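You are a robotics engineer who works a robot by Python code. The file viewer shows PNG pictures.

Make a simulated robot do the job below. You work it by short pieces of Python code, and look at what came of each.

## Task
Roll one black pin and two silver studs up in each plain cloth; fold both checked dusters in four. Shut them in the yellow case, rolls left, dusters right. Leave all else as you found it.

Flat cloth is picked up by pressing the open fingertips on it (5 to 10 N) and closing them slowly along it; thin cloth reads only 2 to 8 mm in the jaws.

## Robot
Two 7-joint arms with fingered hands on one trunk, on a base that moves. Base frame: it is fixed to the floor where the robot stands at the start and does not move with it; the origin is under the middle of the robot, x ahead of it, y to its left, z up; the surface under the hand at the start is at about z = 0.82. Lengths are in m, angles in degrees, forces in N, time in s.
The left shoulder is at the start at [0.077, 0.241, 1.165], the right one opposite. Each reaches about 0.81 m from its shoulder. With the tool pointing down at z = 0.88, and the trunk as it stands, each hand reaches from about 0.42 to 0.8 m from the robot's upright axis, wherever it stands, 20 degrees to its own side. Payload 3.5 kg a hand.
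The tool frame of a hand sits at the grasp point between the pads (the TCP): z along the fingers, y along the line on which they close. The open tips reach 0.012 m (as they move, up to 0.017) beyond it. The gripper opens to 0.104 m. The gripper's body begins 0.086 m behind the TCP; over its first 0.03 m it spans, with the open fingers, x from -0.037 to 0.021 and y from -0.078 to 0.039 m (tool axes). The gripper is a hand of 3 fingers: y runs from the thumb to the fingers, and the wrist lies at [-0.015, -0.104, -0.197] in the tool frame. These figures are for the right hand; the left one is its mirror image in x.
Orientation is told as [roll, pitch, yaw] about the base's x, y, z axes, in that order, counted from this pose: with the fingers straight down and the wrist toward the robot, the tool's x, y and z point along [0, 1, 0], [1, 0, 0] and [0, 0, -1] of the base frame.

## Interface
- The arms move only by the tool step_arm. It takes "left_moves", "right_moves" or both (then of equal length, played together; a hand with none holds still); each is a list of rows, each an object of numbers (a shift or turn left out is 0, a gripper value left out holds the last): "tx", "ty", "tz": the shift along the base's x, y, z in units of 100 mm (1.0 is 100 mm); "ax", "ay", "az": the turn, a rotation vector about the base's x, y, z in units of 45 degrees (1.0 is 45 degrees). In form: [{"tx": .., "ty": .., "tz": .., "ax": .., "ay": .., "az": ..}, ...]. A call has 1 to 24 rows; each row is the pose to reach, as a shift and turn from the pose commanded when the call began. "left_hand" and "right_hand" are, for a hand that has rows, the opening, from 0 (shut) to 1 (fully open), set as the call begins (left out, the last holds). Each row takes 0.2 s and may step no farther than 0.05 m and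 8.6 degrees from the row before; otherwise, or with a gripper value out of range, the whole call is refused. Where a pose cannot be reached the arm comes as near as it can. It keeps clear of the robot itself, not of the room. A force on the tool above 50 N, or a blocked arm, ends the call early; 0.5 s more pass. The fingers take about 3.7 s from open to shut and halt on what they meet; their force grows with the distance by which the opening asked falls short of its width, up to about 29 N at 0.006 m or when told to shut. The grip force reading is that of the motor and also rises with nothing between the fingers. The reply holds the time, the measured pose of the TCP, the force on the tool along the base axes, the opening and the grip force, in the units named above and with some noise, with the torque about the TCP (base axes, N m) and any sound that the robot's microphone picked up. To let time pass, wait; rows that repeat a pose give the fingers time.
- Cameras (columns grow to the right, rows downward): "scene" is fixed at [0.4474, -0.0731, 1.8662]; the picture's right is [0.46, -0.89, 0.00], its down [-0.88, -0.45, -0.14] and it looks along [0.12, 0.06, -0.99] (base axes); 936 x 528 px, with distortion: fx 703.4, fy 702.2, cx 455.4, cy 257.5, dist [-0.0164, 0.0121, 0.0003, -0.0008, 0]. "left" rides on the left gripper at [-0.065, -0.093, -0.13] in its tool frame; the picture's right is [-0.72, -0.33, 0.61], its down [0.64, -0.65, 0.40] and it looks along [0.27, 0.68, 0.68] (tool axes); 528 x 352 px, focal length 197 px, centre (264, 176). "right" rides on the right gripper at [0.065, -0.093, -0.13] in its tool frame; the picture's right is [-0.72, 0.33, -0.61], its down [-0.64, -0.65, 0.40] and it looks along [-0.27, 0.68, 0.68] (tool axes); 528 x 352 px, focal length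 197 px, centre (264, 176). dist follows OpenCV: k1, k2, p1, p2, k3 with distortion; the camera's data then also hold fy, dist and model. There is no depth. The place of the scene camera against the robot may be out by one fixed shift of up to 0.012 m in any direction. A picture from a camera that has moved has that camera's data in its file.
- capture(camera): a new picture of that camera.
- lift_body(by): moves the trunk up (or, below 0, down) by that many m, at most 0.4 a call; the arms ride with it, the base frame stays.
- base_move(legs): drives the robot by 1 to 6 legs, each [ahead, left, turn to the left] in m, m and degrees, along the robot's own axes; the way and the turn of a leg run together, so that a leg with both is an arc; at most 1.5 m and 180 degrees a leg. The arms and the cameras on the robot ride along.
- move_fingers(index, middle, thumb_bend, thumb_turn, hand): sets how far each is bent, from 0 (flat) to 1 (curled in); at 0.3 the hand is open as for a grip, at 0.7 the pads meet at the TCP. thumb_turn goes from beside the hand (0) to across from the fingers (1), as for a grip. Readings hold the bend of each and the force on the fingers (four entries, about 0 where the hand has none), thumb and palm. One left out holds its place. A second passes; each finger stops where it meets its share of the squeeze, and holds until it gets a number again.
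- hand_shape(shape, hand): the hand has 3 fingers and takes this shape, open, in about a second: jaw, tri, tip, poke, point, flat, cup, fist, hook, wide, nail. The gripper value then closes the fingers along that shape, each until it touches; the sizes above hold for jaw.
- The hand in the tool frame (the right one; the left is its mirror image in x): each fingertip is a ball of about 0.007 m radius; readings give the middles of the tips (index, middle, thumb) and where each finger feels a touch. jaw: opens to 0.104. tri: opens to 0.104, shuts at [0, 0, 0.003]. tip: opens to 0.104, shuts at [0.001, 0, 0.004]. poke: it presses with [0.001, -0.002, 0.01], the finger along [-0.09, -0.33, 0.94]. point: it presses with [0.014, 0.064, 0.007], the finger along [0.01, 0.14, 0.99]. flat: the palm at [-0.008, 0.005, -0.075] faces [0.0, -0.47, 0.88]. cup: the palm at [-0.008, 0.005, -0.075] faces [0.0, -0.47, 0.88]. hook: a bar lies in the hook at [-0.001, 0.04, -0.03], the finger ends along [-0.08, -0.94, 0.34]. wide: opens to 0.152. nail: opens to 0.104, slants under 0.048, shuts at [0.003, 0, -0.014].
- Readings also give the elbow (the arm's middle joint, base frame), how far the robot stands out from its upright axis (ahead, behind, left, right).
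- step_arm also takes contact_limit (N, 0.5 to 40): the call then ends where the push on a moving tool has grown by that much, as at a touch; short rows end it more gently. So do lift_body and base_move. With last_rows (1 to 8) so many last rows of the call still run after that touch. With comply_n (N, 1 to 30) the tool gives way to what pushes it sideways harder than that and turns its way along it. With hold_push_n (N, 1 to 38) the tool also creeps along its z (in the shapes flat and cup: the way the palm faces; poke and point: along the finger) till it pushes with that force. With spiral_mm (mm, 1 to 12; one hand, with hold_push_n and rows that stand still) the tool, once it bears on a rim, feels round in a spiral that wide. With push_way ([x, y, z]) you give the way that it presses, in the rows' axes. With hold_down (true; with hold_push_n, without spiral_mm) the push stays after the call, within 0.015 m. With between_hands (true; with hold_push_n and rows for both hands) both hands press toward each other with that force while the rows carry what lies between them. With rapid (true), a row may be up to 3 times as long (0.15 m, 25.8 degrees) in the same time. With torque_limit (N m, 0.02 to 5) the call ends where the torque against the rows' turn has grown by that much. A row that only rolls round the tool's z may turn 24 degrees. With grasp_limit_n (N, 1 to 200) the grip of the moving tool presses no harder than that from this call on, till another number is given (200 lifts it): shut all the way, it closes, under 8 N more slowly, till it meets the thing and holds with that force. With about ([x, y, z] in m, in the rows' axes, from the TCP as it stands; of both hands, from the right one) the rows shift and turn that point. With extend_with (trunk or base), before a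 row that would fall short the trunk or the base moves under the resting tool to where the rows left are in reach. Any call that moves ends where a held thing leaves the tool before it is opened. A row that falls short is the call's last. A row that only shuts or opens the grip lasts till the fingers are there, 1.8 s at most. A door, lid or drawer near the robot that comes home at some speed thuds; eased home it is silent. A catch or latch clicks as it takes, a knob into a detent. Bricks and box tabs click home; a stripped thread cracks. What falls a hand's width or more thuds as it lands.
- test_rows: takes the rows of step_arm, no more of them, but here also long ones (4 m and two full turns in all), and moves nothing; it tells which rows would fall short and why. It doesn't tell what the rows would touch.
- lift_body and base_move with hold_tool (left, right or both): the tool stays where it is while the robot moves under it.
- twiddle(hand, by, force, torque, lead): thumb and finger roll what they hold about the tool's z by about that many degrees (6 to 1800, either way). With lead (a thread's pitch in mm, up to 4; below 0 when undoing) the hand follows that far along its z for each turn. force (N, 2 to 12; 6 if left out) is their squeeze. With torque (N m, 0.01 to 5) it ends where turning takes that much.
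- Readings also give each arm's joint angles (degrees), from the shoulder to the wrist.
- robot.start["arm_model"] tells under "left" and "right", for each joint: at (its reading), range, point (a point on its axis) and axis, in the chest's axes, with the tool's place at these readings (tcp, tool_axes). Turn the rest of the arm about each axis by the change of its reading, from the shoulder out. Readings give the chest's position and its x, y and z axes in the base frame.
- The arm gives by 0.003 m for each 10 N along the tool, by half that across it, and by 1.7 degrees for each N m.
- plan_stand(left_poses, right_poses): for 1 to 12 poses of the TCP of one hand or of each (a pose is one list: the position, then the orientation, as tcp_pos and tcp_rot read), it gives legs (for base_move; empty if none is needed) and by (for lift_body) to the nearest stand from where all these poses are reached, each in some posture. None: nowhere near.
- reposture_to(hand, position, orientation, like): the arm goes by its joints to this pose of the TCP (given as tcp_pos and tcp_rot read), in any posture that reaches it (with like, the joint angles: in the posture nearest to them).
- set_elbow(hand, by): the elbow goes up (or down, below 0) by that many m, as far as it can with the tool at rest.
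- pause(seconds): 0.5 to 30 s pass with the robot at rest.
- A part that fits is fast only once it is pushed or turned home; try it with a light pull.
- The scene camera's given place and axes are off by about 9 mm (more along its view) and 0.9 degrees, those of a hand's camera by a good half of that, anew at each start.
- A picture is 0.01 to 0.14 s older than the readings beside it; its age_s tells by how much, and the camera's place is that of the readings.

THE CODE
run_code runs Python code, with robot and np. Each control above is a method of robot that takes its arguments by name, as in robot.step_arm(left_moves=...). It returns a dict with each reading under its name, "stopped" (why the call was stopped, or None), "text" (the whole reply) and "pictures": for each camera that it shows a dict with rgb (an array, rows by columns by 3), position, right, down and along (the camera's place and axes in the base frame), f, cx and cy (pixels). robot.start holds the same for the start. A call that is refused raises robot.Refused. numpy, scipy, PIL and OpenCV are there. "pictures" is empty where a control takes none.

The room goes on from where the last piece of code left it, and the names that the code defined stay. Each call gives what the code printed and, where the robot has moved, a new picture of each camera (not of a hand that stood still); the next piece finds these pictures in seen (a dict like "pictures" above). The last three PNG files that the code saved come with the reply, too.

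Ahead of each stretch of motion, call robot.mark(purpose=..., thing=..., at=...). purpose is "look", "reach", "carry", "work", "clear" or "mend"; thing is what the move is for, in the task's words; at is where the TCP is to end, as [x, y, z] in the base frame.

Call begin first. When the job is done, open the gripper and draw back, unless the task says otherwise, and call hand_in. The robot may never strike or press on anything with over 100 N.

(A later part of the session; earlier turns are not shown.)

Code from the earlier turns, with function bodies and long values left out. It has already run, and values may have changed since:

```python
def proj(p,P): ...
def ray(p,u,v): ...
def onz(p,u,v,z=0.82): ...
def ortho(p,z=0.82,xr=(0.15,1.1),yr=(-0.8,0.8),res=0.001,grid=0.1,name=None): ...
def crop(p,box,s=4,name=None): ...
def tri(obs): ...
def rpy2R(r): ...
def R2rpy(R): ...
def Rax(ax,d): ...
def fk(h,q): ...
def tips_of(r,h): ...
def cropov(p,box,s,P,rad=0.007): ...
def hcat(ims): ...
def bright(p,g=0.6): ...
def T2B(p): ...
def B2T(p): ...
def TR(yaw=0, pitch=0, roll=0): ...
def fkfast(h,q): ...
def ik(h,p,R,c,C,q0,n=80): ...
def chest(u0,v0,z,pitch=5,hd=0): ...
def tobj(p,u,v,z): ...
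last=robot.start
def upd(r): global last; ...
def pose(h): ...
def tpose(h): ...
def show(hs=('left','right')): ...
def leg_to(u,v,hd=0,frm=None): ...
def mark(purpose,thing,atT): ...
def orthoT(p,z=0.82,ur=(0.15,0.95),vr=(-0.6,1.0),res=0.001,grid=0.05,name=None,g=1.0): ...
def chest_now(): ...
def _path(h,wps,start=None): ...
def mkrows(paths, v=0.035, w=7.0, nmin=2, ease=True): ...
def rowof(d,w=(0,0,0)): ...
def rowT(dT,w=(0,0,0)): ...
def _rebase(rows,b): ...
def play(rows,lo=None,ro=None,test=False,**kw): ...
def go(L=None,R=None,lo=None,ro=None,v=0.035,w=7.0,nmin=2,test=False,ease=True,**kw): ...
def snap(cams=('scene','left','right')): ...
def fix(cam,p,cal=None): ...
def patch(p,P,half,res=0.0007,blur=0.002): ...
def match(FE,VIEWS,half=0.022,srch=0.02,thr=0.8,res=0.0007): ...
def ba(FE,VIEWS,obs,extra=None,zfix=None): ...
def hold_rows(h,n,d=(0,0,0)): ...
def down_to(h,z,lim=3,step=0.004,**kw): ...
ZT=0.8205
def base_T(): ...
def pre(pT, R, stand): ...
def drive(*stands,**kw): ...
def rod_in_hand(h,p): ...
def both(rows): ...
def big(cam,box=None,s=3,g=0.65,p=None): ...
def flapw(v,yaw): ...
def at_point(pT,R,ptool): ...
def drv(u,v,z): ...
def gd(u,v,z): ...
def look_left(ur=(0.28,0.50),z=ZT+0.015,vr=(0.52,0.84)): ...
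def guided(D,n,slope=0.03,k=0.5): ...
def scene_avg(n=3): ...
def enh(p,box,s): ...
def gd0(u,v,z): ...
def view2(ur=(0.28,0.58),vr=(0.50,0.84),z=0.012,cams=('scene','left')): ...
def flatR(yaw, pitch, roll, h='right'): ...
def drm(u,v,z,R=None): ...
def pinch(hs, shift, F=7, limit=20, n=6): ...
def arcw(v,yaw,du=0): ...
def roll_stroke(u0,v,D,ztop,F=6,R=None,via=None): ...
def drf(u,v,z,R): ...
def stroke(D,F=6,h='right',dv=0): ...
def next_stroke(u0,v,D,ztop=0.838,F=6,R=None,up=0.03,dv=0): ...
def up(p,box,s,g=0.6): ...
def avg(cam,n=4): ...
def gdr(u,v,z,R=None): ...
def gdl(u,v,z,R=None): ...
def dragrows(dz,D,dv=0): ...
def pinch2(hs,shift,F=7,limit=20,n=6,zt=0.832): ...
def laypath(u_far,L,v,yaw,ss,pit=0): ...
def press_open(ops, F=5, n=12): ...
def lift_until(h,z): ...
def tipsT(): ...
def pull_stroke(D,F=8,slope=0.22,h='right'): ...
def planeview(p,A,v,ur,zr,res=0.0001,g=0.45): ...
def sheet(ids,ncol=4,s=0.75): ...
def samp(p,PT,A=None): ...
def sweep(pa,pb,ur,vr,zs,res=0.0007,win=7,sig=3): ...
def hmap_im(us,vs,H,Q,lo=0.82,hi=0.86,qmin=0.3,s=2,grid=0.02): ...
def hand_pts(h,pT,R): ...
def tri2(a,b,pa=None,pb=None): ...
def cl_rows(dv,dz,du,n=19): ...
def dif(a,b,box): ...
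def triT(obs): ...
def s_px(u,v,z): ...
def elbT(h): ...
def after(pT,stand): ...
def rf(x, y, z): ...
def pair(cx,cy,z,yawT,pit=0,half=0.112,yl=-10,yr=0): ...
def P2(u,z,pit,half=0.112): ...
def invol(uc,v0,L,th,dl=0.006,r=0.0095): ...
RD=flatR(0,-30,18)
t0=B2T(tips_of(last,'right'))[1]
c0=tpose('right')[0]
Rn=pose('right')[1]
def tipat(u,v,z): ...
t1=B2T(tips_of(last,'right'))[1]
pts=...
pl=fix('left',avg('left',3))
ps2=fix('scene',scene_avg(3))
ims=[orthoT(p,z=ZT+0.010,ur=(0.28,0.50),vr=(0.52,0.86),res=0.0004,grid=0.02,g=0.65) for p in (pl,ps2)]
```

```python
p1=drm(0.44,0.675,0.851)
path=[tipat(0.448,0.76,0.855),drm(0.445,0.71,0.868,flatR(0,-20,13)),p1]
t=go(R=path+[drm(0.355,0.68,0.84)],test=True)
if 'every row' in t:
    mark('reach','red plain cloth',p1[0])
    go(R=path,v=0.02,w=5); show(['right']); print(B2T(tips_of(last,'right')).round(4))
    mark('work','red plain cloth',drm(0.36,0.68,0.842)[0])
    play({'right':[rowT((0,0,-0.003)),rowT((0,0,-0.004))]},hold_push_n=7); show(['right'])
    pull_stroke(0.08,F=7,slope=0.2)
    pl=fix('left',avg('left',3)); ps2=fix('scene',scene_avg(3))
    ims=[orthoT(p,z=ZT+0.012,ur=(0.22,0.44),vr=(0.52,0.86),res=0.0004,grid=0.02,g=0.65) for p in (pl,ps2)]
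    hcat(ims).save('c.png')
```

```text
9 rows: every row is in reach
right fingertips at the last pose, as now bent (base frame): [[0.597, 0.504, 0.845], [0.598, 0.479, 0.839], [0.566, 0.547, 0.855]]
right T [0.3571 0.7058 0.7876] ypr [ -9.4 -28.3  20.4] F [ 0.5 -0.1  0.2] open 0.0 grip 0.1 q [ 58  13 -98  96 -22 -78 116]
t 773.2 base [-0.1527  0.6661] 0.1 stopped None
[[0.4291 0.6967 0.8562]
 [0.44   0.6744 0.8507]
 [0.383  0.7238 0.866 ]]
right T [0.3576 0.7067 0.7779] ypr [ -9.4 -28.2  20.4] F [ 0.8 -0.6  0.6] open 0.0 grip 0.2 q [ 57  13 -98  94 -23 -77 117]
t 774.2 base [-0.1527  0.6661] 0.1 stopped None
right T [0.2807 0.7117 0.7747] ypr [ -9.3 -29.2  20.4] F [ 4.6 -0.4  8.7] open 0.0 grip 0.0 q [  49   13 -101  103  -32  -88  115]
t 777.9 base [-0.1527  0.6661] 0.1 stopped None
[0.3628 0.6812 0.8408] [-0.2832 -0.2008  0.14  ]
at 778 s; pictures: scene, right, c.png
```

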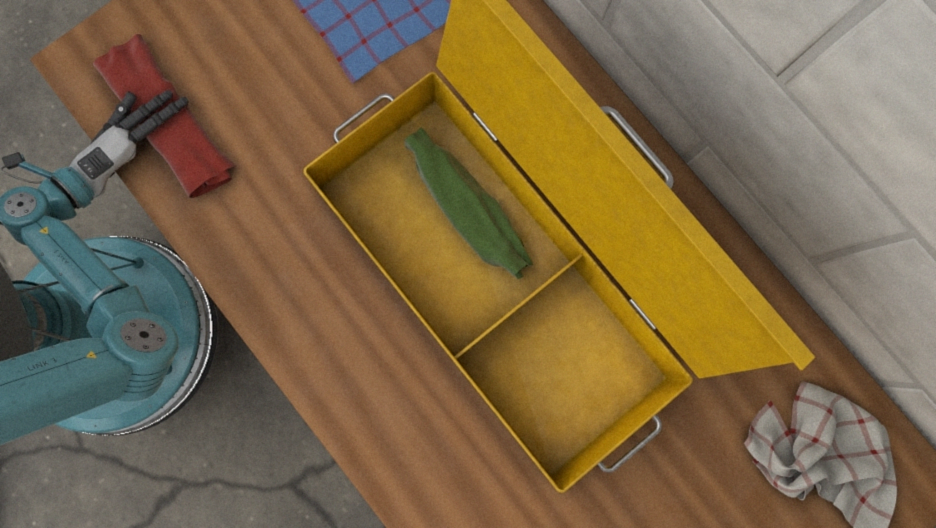

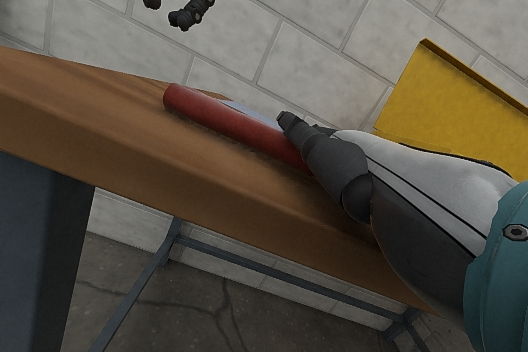

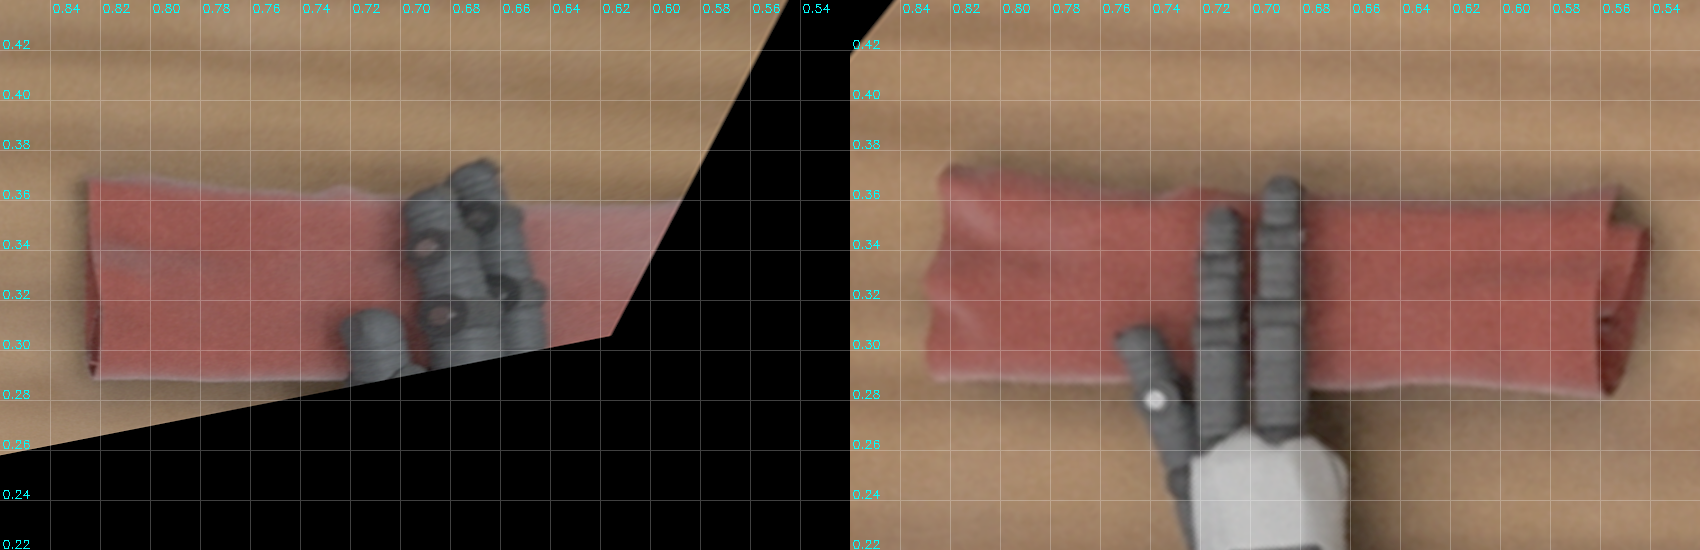

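```python
c0=tpose('right')[0]
Rp=[(c0+np.array([0.0,-0.005,0.03]),RD),((0.305,0.63,0.862),flatR(0,-12,7)),((0.323,0.572,0.885),TR(-1))]
Lp=[((0.385,0.875,0.90),TR(-25)),((0.35,0.83,0.892),TR(-10)),((0.329,0.806,0.885),TR(-1))]
t=go(L=Lp,R=Rp,test=True)
if 'every row' in t:
    mark('reach','red roll',(0.323,0.572,0.836))
    go(L=Lp,R=Rp,lo=0.102,v=0.025,w=5)
    upd(robot.hand_shape(shape='jaw',hand='right')); show(); tipsT()
    pl=fix('left',avg('left',3)); pr=fix('right',avg('right',3)); ps2=fix('scene',scene_avg(3))
    ims=[orthoT(p,z=ZT+0.012,ur=(0.24,0.44),vr=(0.50,0.88),res=0.0006,grid=0.02,g=0.65) for p in (pl,pr,ps2)]
    hcat(ims).save('c.png')
```

```text
8 rows: every row is in reach
left fingertips at the last pose, as now bent (base frame): [[0.638, 0.593, 0.881], [0.645, 0.609, 0.881], [0.608, 0.613, 0.882]]
right fingertips at the last pose, as now bent (base frame): [[0.615, 0.365, 0.903], [0.616, 0.34, 0.9], [0.592, 0.408, 0.926]]
left T [0.3291 0.8056 0.885 ] ypr [-0.9  0.2 -0.2] F [-0.2 -0.6  1.1] open 0.0986 grip 0.1 q [ 84  44 -91 124  38 -82  84]
right T [0.3204 0.5719 0.8803] ypr [-1.7  0.5  0. ] F [-0.6  0.2 -0.7] open 0.1 grip 0.0 q [ 68  32 -75 121  30 -96  80]
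t 781.3 base [-0.1527  0.6661] 0.1 stopped None
left [[0.3868, 0.7983, 0.8819], [0.2718, 0.8074, 0.8832]] [0.1, 0.0, 0.0, 0.0, 0.0, 0.0]
right [[0.3796, 0.5766, 0.8772], [0.2695, 0.5845, 0.8769]] [0.0, 0.0, 0.1, 0.0, 0.0, 0.0]
at 781 s; pictures: scene, right, left, c.png
```

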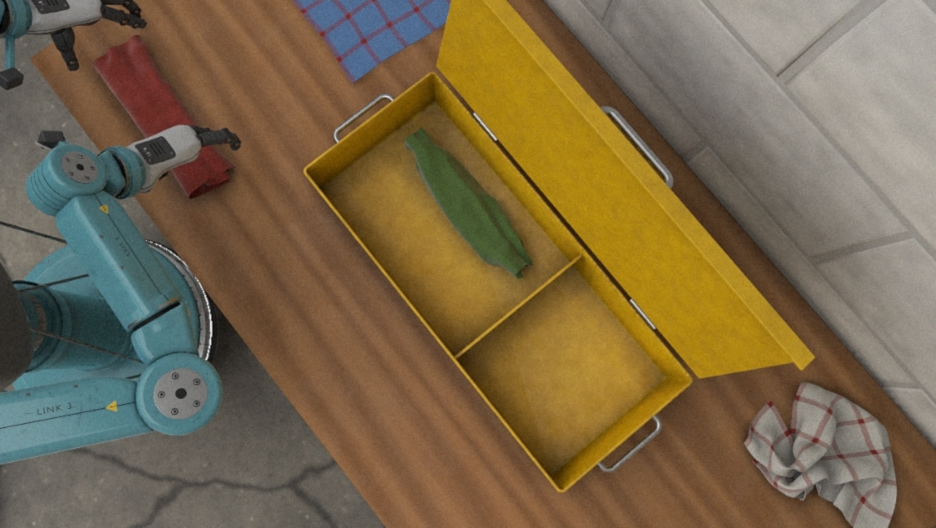

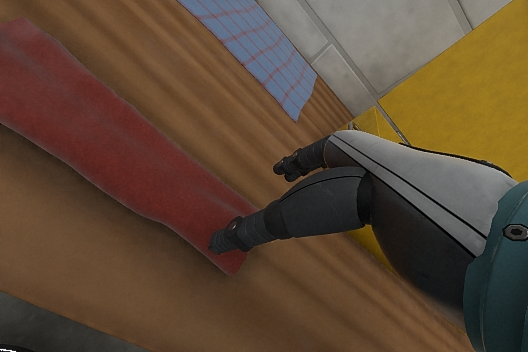

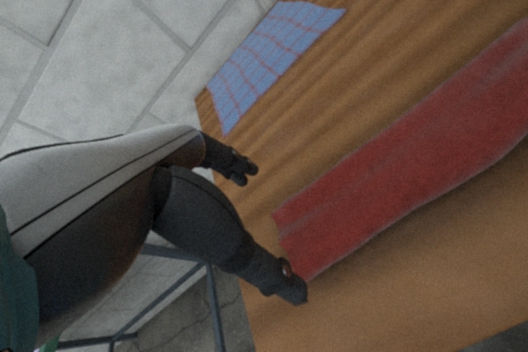

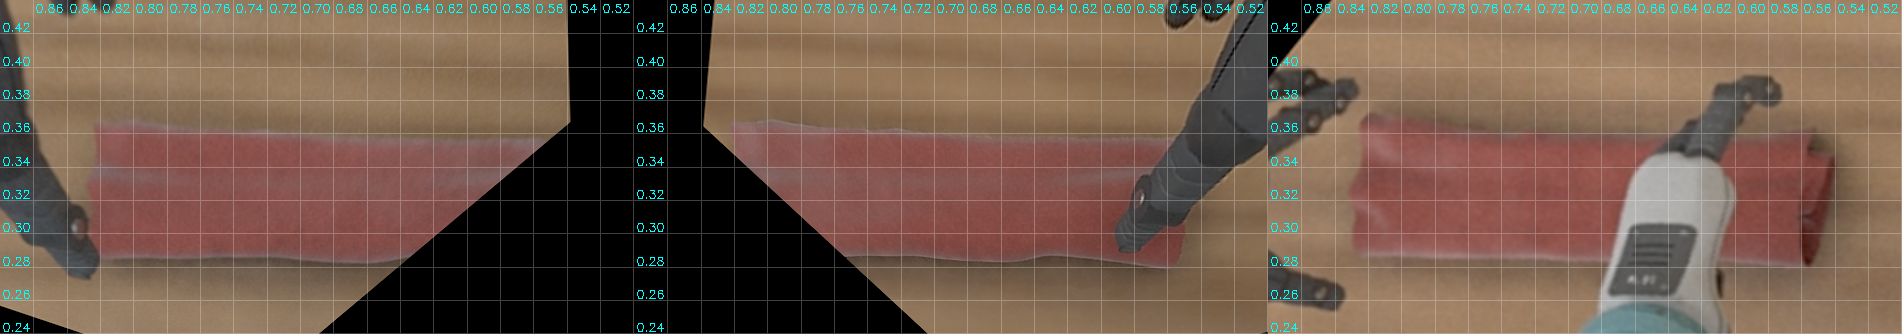

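```python
def dmove(d,n,ease=True):
    # d: hand -> (shift T, rotvec deg)
    fr=[(1-np.cos(np.pi*(i+1)/n))/2 if ease else (i+1)/n for i in range(n)]
    return {h:[rowT(np.array(x[0])*f,np.array(x[1])*f) if len(x)==2 else rowT(np.array(x)*f) for f in fr] for h,x in d.items()}
pl_,pr_=tpose('left')[0],tpose('right')[0]
play(dmove({'left':np.array([0.329,0.806,0.8365])-pl_,'right':np.array([0.3225,0.572,0.8365])-pr_},6)); show(); tipsT()
play(both([rowT((0,0,0))]*4),lo=0,ro=0,grasp_limit_n=200); show(); tipsT()
```

```text
left T [0.3286 0.8061 0.8361] ypr [-1.   0.2 -0.2] F [ 1.4 -0.6  1.7] open 0.0986 grip 0.1 q [ 79  43 -95 121  31 -77  86]
right T [0.3224 0.5725 0.8361] ypr [-1.7  0.5  0. ] F [-0.3  0.1 -0.4] open 0.0982 grip 0.0 q [ 64  32 -78 117  24 -91  80]
t 783.0 base [-0.1527  0.6661] 0.1 stopped None
left [[0.3863, 0.7987, 0.833], [0.2713, 0.808, 0.8343]] [0.0, 0.0, 0.0, 0.0, 0.0, 0.0]
right [[0.3802, 0.5768, 0.8328], [0.2628, 0.5732, 0.8342]] [0.0, 0.0, 0.0, 0.0, 0.1, 0.1]
left T [0.3288 0.8055 0.8381] ypr [-0.9  0.1 -0.3] F [ 1.2 -1.7  5. ] open 0.0 grip 29.2 q [ 79  43 -95 121  31 -77  86]
right T [0.3215 0.573  0.8368] ypr [-1.6  0.5  0.1] F [-1.9  1.9  0.1] open 0.0026 grip 28.5 q [ 64  32 -78 118  24 -91  80]
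t 788.8 base [-0.1527  0.6661] 0.1 stopped None
left [[0.3321, 0.7979, 0.8335], [0.3129, 0.8059, 0.8337]] [0.0, 0.1, 0.0, 0.0, 0.1, 0.1]
right [[0.3563, 0.5785, 0.8319], [0.3421, 0.5765, 0.8419]] [0.0, 0.1, 0.1, 0.0, 0.0, 0.1]
at 789 s; pictures: scene, right, left
```

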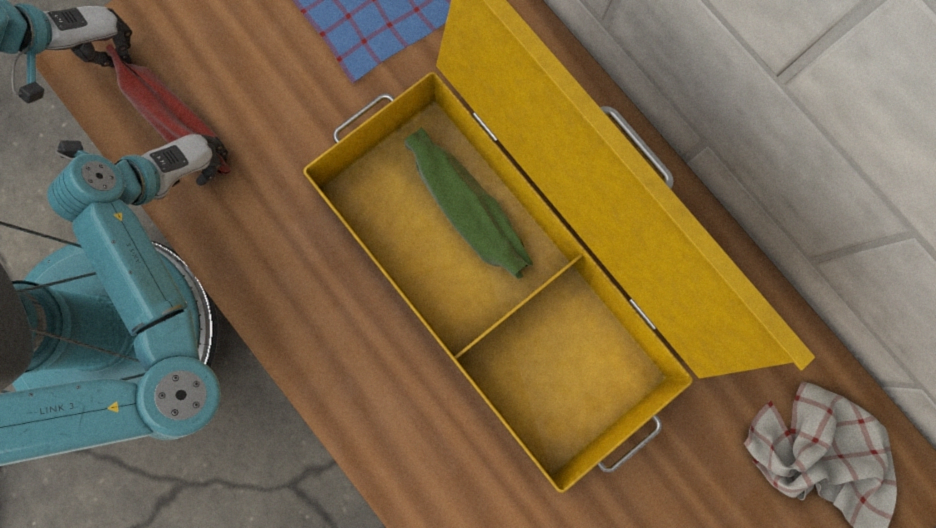

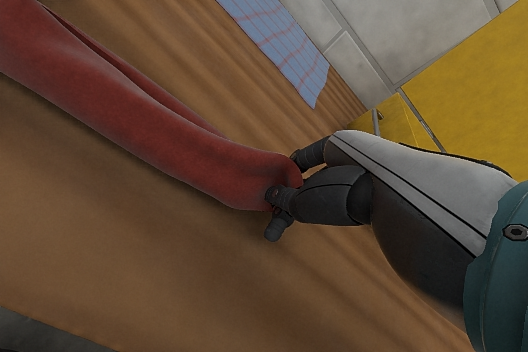

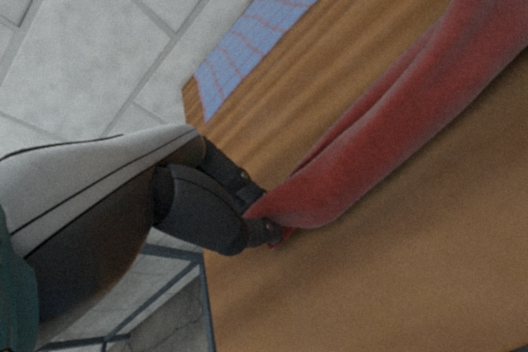

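```python
print(B2T(tips_of(last,'right')).round(4)); print(B2T(tips_of(last,'left')).round(4))
print({k:v for k,v in last.items() if 'finger' in k or 'touch' in k or 'bend' in k})
pl=fix('left',avg('left',4)); pr=fix('right',avg('right',4)); ps2=fix('scene',scene_avg(4))
hcat([up(pl,(180,130,380,280),4.5,0.55),up(pr,(180,120,380,270),4.5,0.55)]).save('b.png')
orthoT(ps2,z=ZT+0.012,ur=(0.24,0.44),vr=(0.50,0.88),res=0.0003,grid=0.02,g=0.65).save('c.png')
```

```text
[[0.3563 0.5785 0.8319]
 [0.3092 0.5629 0.8401]
 [0.3421 0.5765 0.8419]]
[[0.3321 0.7979 0.8335]
 [0.3321 0.8158 0.833 ]
 [0.3129 0.8059 0.8337]]
{'left_bend': [0.69, 0.71, 0.67, 1.0], 'left_finger forces': [0.0, 0.1, 0.0, 0.0, 0.1, 0.1], 'left_fingertips': [[-0.0075, 0.0035, 0.0046], [0.0104, 0.0032, 0.005], [0.0002, -0.0159, 0.0044]], 'right_bend': [0.48, 0.76, 0.7, 1.0], 'right_finger forces': [0.0, 0.1, 0.1, 0.0, 0.0, 0.1], 'right_fingertips': [[0.0065, 0.0347, 0.0046], [-0.0104, -0.0121, -0.0032], [0.0041, 0.0204, -0.0053]]}
at 789 s; pictures: b.png, c.png
```

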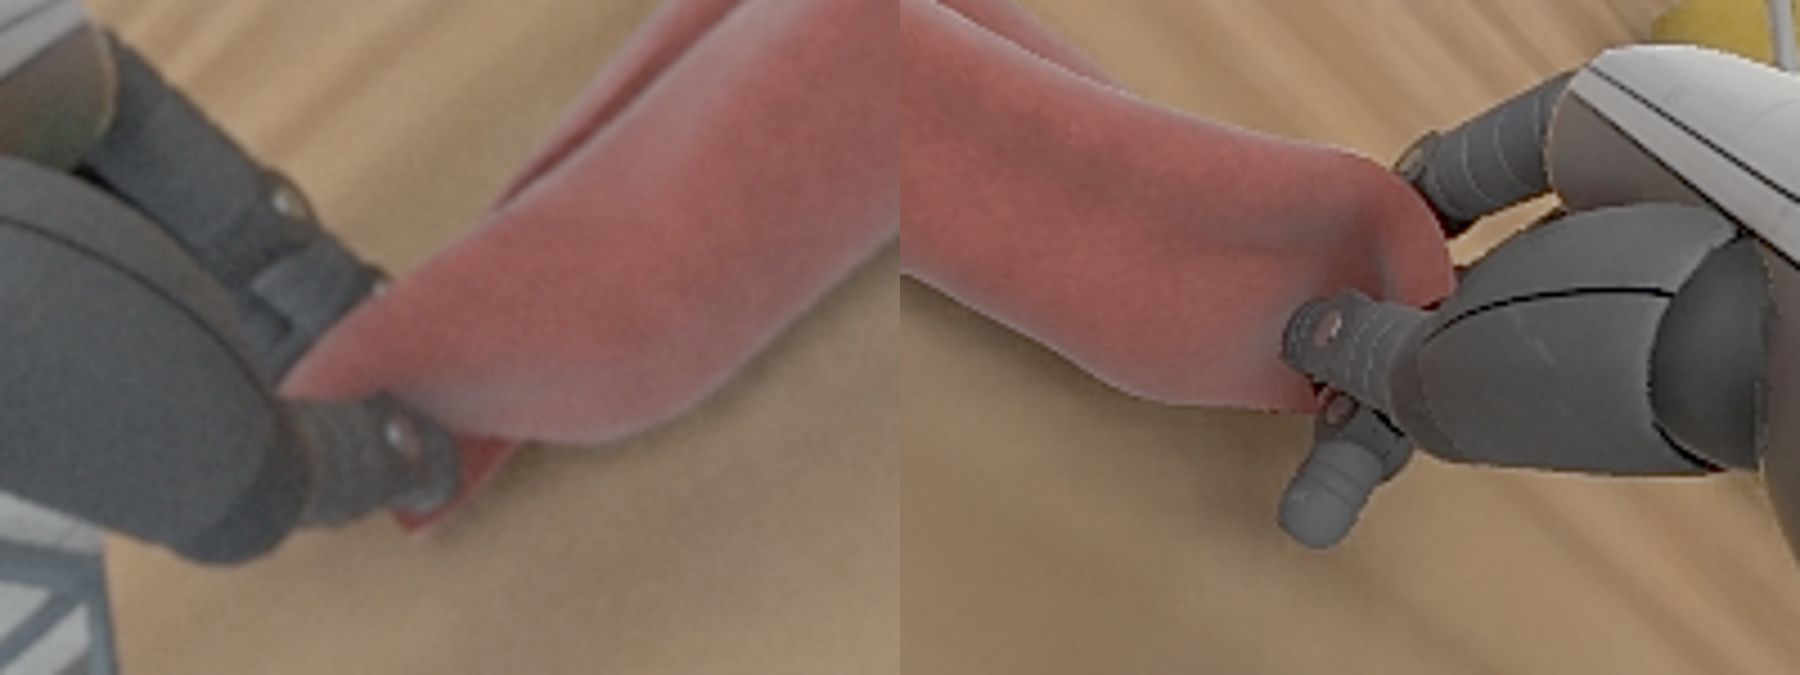

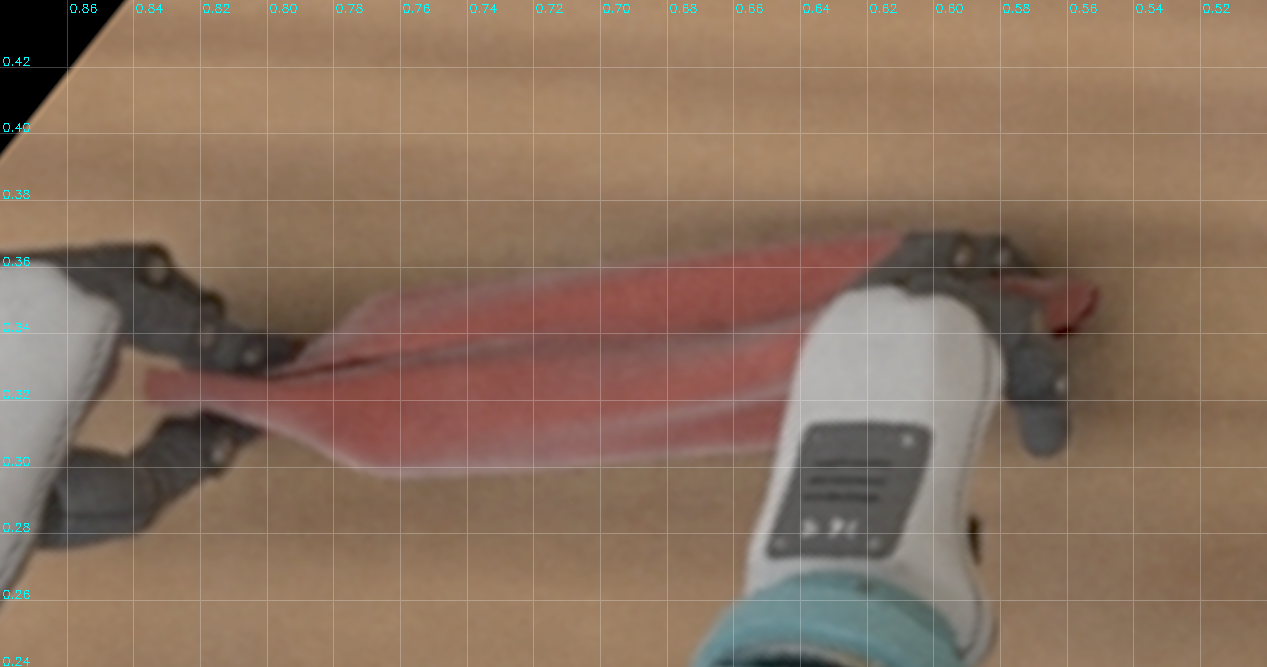

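```python
mark('carry','red roll',(0.50,0.172,0.846))
play(dmove({'left':np.array([0.0,-0.005,0.025]),'right':np.array([-0.006,0.005,0.025])},8)); 
upd(robot.pause(seconds=0.6)); show(); print(B2T(tips_of(last,'right')).round(4))
pl=fix('left',avg('left',3)); pr=fix('right',avg('right',3)); ps2=fix('scene',scene_avg(3))
hcat([up(pl,(150,0,528,300),2.4,0.55),up(pr,(0,0,378,300),2.4,0.55)]).save('b.png')
orthoT(ps2,z=ZT+0.03,ur=(0.24,0.44),vr=(0.50,0.88),res=0.0003,grid=0.02,g=0.65).save('c.png')
```

```text
left T [0.329  0.8008 0.8606] ypr [-0.9  0.2 -0.2] F [ 0.1 -3.5 -1.2] open 0.0 grip 29.0 q [ 82  42 -93 123  34 -80  86]
right T [0.3166 0.5775 0.8602] ypr [-1.5  0.8 -0. ] F [-0.4  1.8 -5. ] open 0.0025 grip 28.9 q [ 66  31 -77 120  27 -95  80]
t 791.5 base [-0.1527  0.6661] 0.1 stopped None
[[0.3514 0.583  0.8551]
 [0.3043 0.5674 0.8636]
 [0.3372 0.581  0.8652]]
at 792 s; pictures: scene, right, left, b.png, c.png
```

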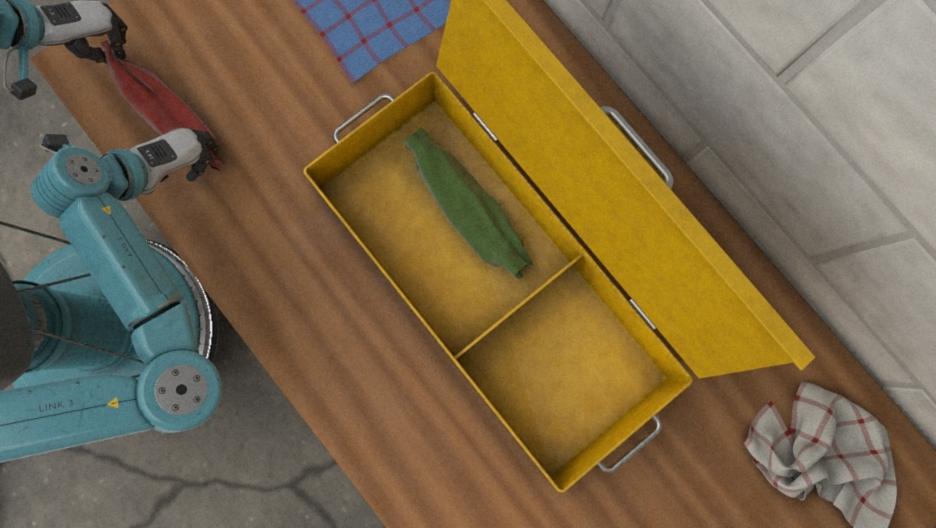

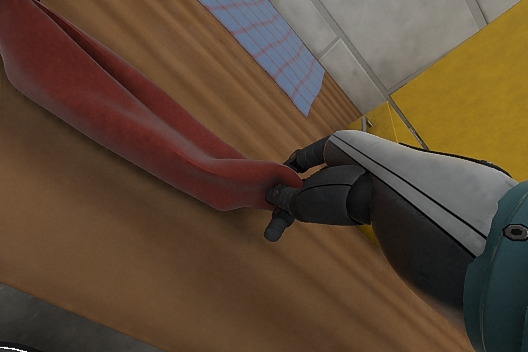

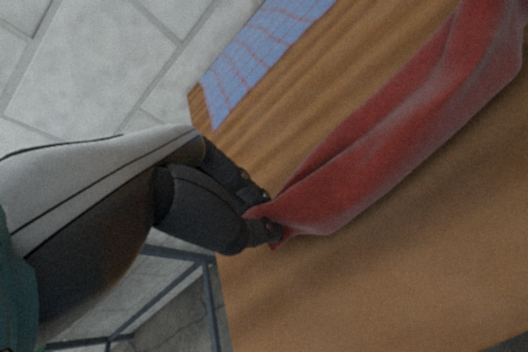

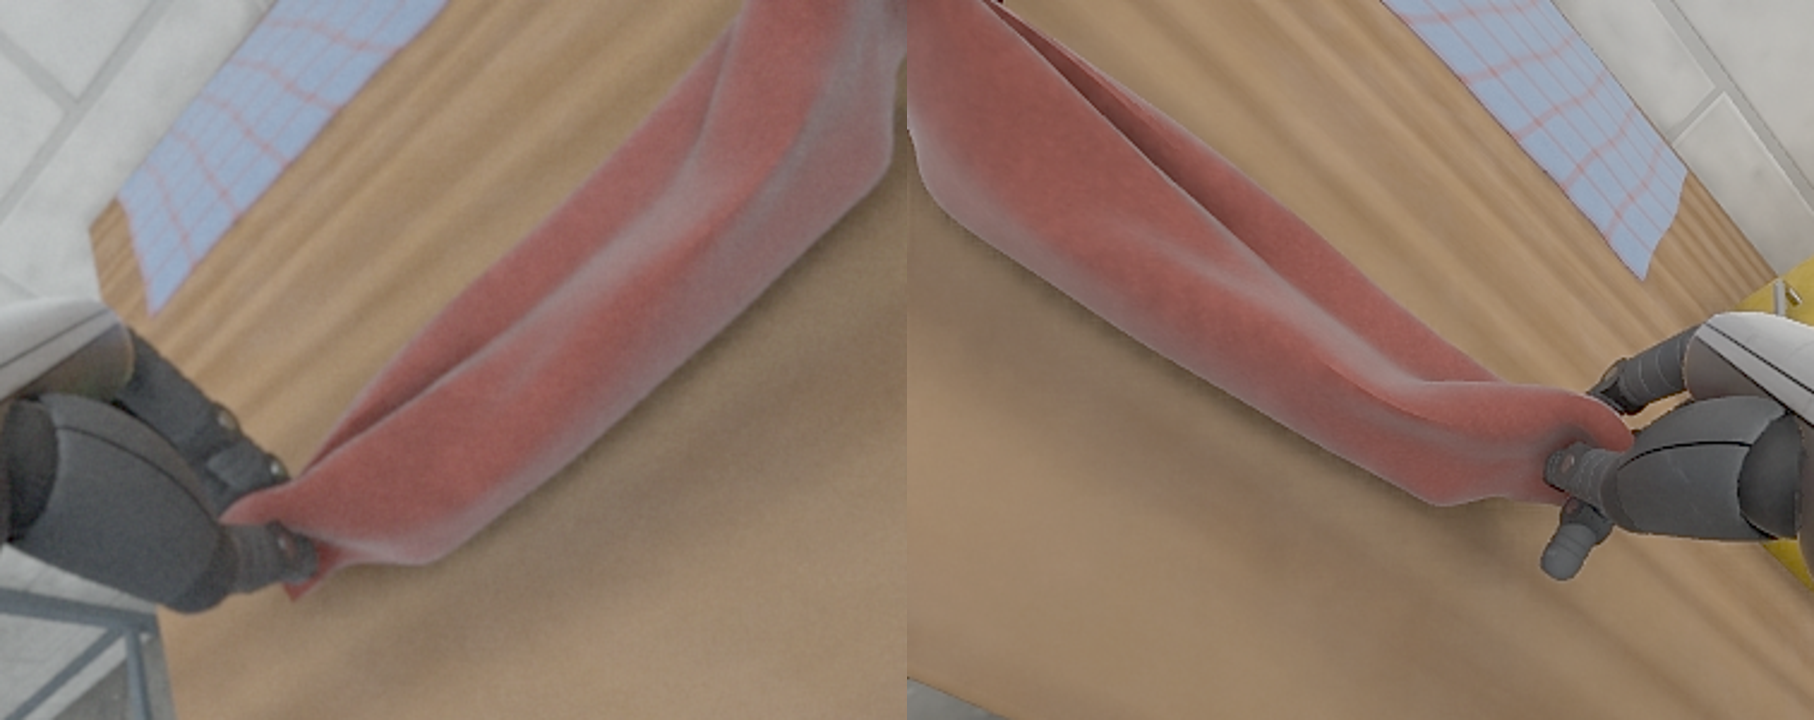

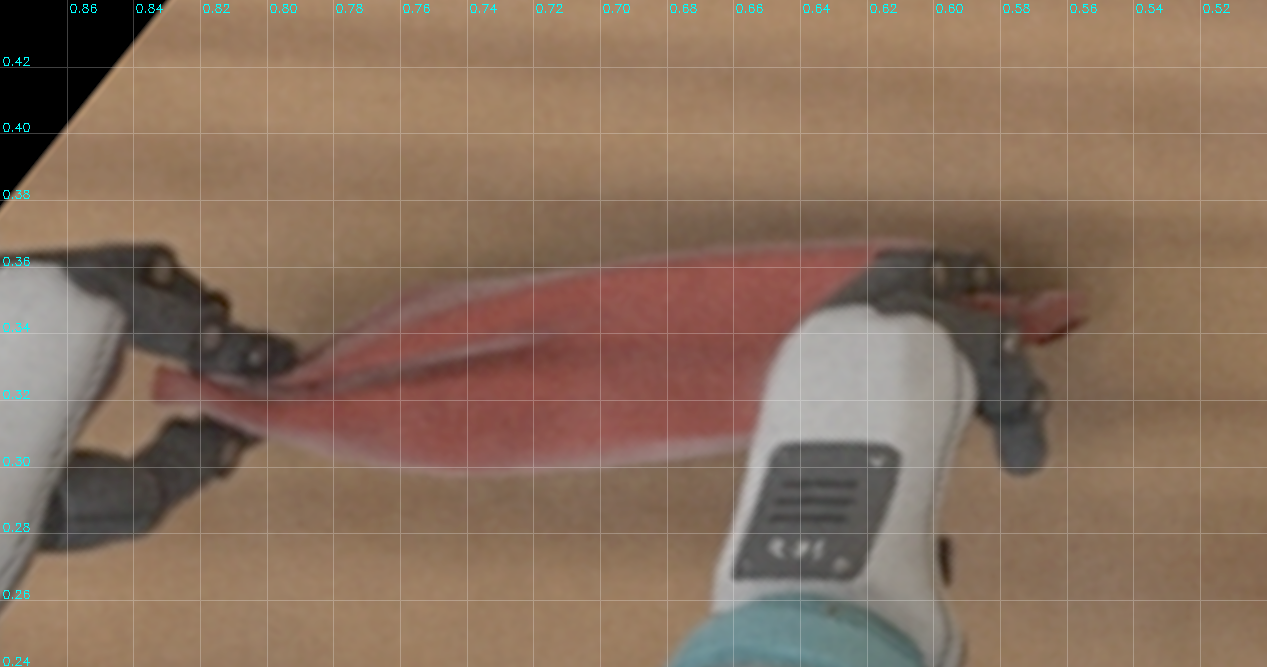

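```python
play(dmove({'left':np.array([0.012,-0.002,0.028]),'right':np.array([-0.006,0.003,0.026])},8)); 
upd(robot.pause(seconds=0.8)); show(); print(B2T(tips_of(last,'right')).round(4))
pl=fix('left',avg('left',3)); pr=fix('right',avg('right',3)); ps2=fix('scene',scene_avg(3))
hcat([up(pl,(150,0,528,300),2.4,0.55),up(pr,(0,0,378,300),2.4,0.55)]).save('b.png')
orthoT(ps2,z=ZT+0.05,ur=(0.24,0.44),vr=(0.50,0.88),res=0.0003,grid=0.02,g=0.65).save('c.png')
```

```text
left T [0.3407 0.7986 0.8889] ypr [-0.9  0.2 -0.1] F [ 0.8 -2.3 -2. ] open 0.0 grip 29.4 q [ 84  42 -90 122  39 -82  83]
right T [0.3103 0.5805 0.8875] ypr [-1.5  0.8 -0. ] F [-0.5  1.1 -5.1] open 0.0026 grip 28.5 q [ 68  30 -75 123  30 -99  81]
t 794.2 base [-0.1527  0.6661] 0.1 stopped None
[[0.345  0.5861 0.8824]
 [0.2979 0.5704 0.8909]
 [0.3308 0.584  0.8925]]
at 794 s; pictures: scene, right, left, b.png, c.png
```

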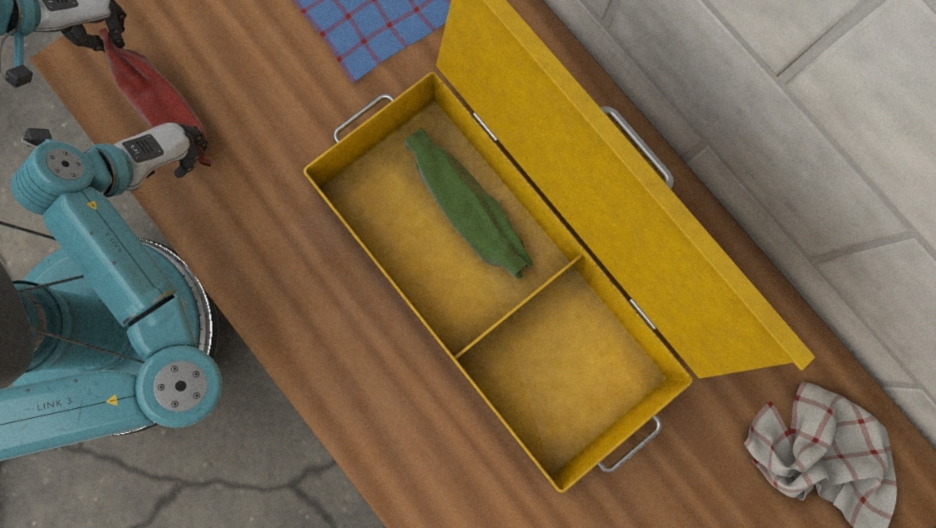

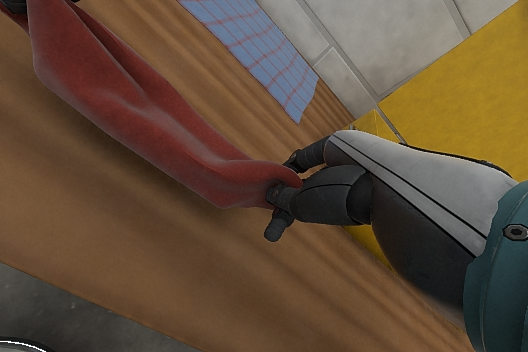

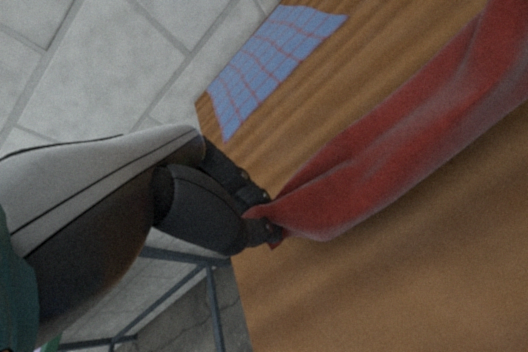

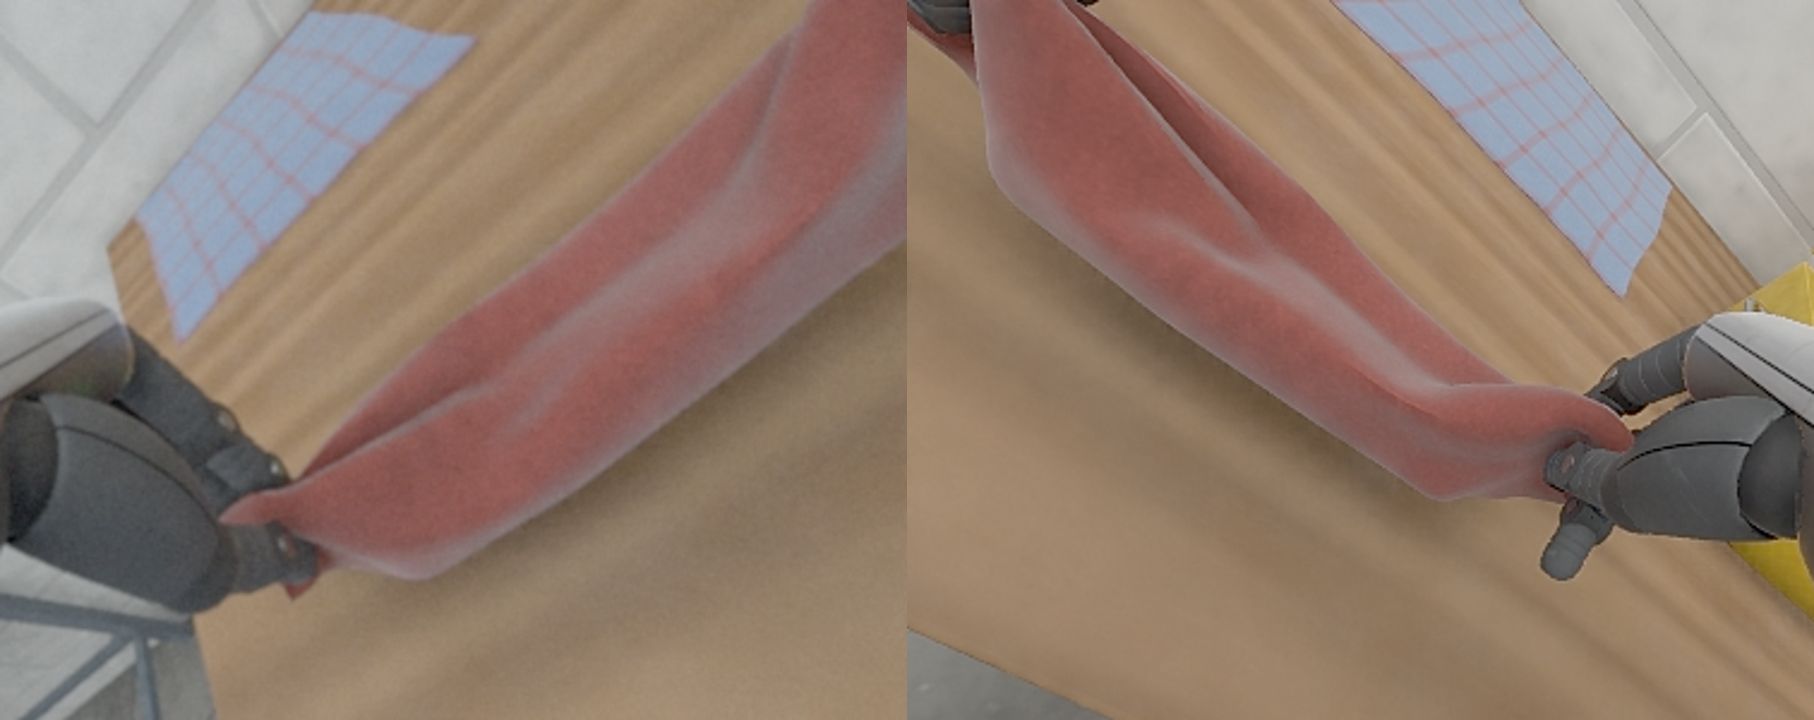

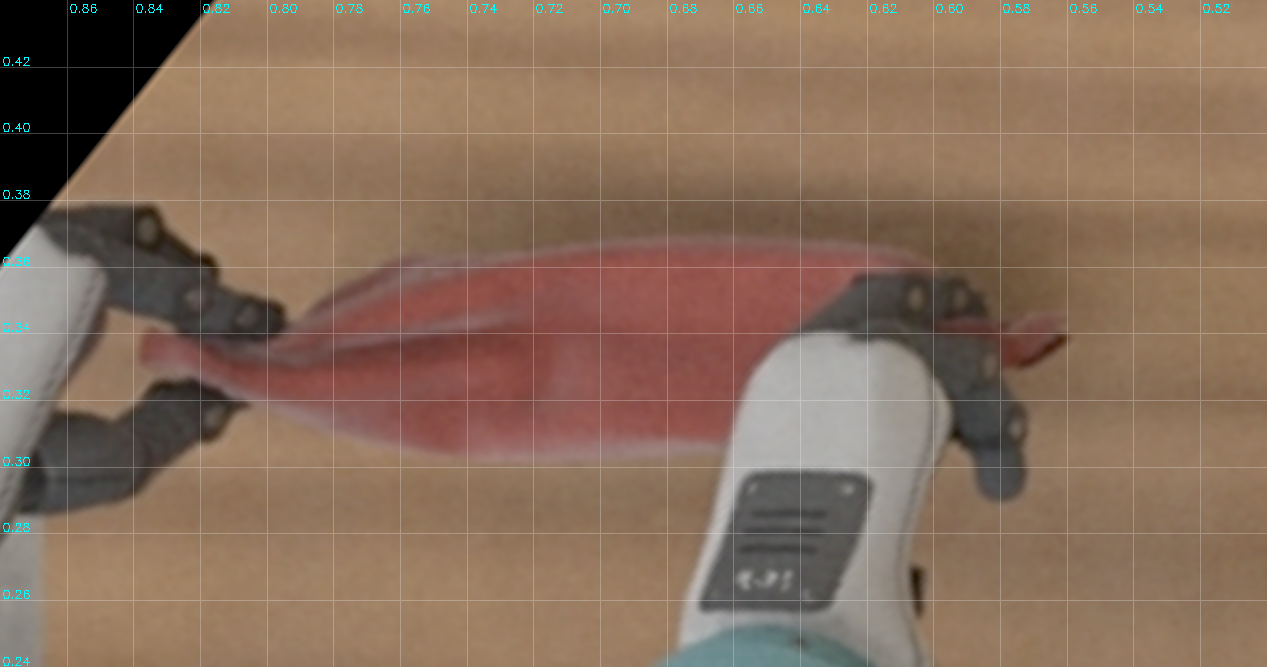

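```python
stand=(-0.045,0.262,0)
PL=np.array([0,-0.006,0.004]); PR=np.array([0.005,0.0275,0.0])
gl=tpose('left')[0]+B2T(pose('left')[1]@PL); gr=tpose('right')[0]+B2T(pose('right')[1]@PR); print(gl,gr,gl-gr)
sp=gl[1]-gr[1]
tl=at_point((0.524,0.281+sp/2,1.0),TR(-1,10),PL); tr=at_point((0.524,0.281-sp/2,1.0-0.003),TR(-1.5,15),PR)
l1=pre(*tl,stand); r1=pre(*tr,stand)
l0=at_point(gl+[0.01,0,0.06],TR(-1,3),PL); r0=at_point(gr+[0.01,0,0.06],TR(-1.5,5),PR)
l2=pre(*at_point((0.524,0.281+sp/2+0.004,0.843),TR(-1,10),PL),stand); r2=pre(*at_point((0.524,0.281-sp/2-0.004,0.843),TR(-1.5,15),PR),stand)
go(L=[l0,l1,l2],R=[r0,r1,r2],test=True)
print(tl[0],tr[0],l1[0],r1[0])
```

```text
[0.3347 0.7987 0.8849] [0.3379 0.5847 0.8871] [-0.0031  0.214  -0.0022]
11 rows: every row is in reach
left fingertips at the last pose, as now bent (base frame): [[0.707, 0.553, 0.842], [0.713, 0.569, 0.841], [0.693, 0.567, 0.845]]
right fingertips at the last pose, as now bent (base frame): [[0.618, 0.357, 0.836], [0.572, 0.361, 0.856], [0.607, 0.361, 0.85]]
[0.5306 0.3879 1.0029] [0.4973 0.1697 1.0041] [0.4227 0.793  1.0029] [0.3898 0.5748 1.0041]
at 794 s; pictures: scene
```

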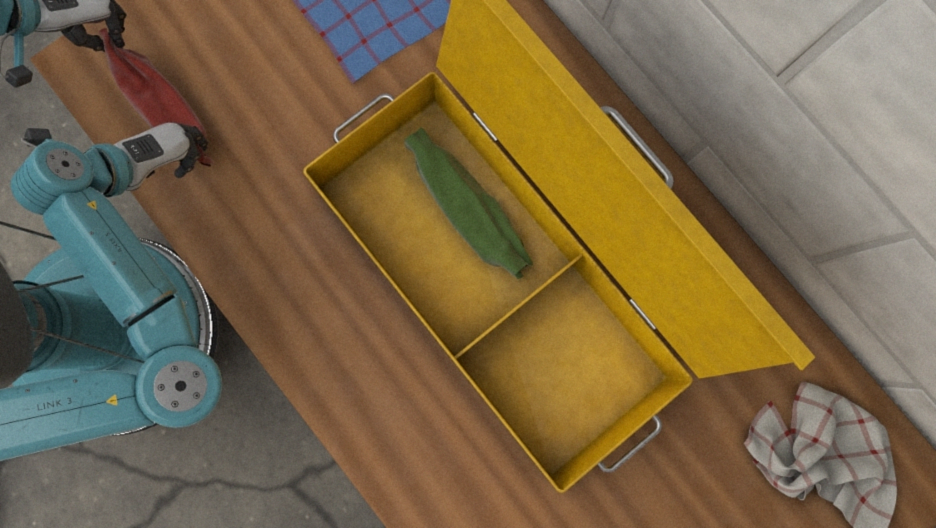

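```python
go(L=[l0,l1],R=[r0,r1],v=0.014,w=3); show()
ok=B2T(last['left_contact_force'])[2]+B2T(last['right_contact_force'])[2]<-5 and min(last['left_grip_force'],last['right_grip_force'])>25
print(ok, after(elbT('right'),stand))
if ok:
    drive(stand); show()
    pl=fix('left',avg('left',2)); pr=fix('right',avg('right',2)); ps2=fix('scene',scene_avg(3))
    hcat([orthoT(ps2,z=z,ur=(0.40,0.72),vr=(0.08,0.50),res=0.0005,grid=0.02,g=0.65) for z in (0.975,0.835)]).save('c.png')
```

```text
left T [0.4231 0.7935 1.0032] ypr [-0.8 10.  -0.1] F [ 0.6 -1.5 -2.9] open 0.0 grip 28.7 q [ 99  32 -80  93  67 -86  60]
right T [0.3902 0.575  1.0038] ypr [-1.1 15.1  0. ] F [-0.6  1.7 -4.6] open 0.0026 grip 29.0 q [  88   22  -64   93   59 -102   62]
t 797.2 base [-0.1527  0.6661] 0.1 stopped None
True [ 0.3171 -0.0717  1.123 ]
left T [0.5291 0.3911 1.0031] ypr [-0.5  9.9 -0.1] F [ 1.  -1.8 -2.2] open 0.0 grip 28.9 q [ 99  32 -80  93  66 -86  60]
right T [0.4968 0.1721 1.0037] ypr [-0.9 15.  -0.1] F [-0.3  1.3 -4.5] open 0.0026 grip 29.4 q [  88   22  -64   94   59 -102   62]
t 800.0 base [-0.0441  0.2612] 0.0 stopped None
at 800 s; pictures: scene, right, left, c.png
```

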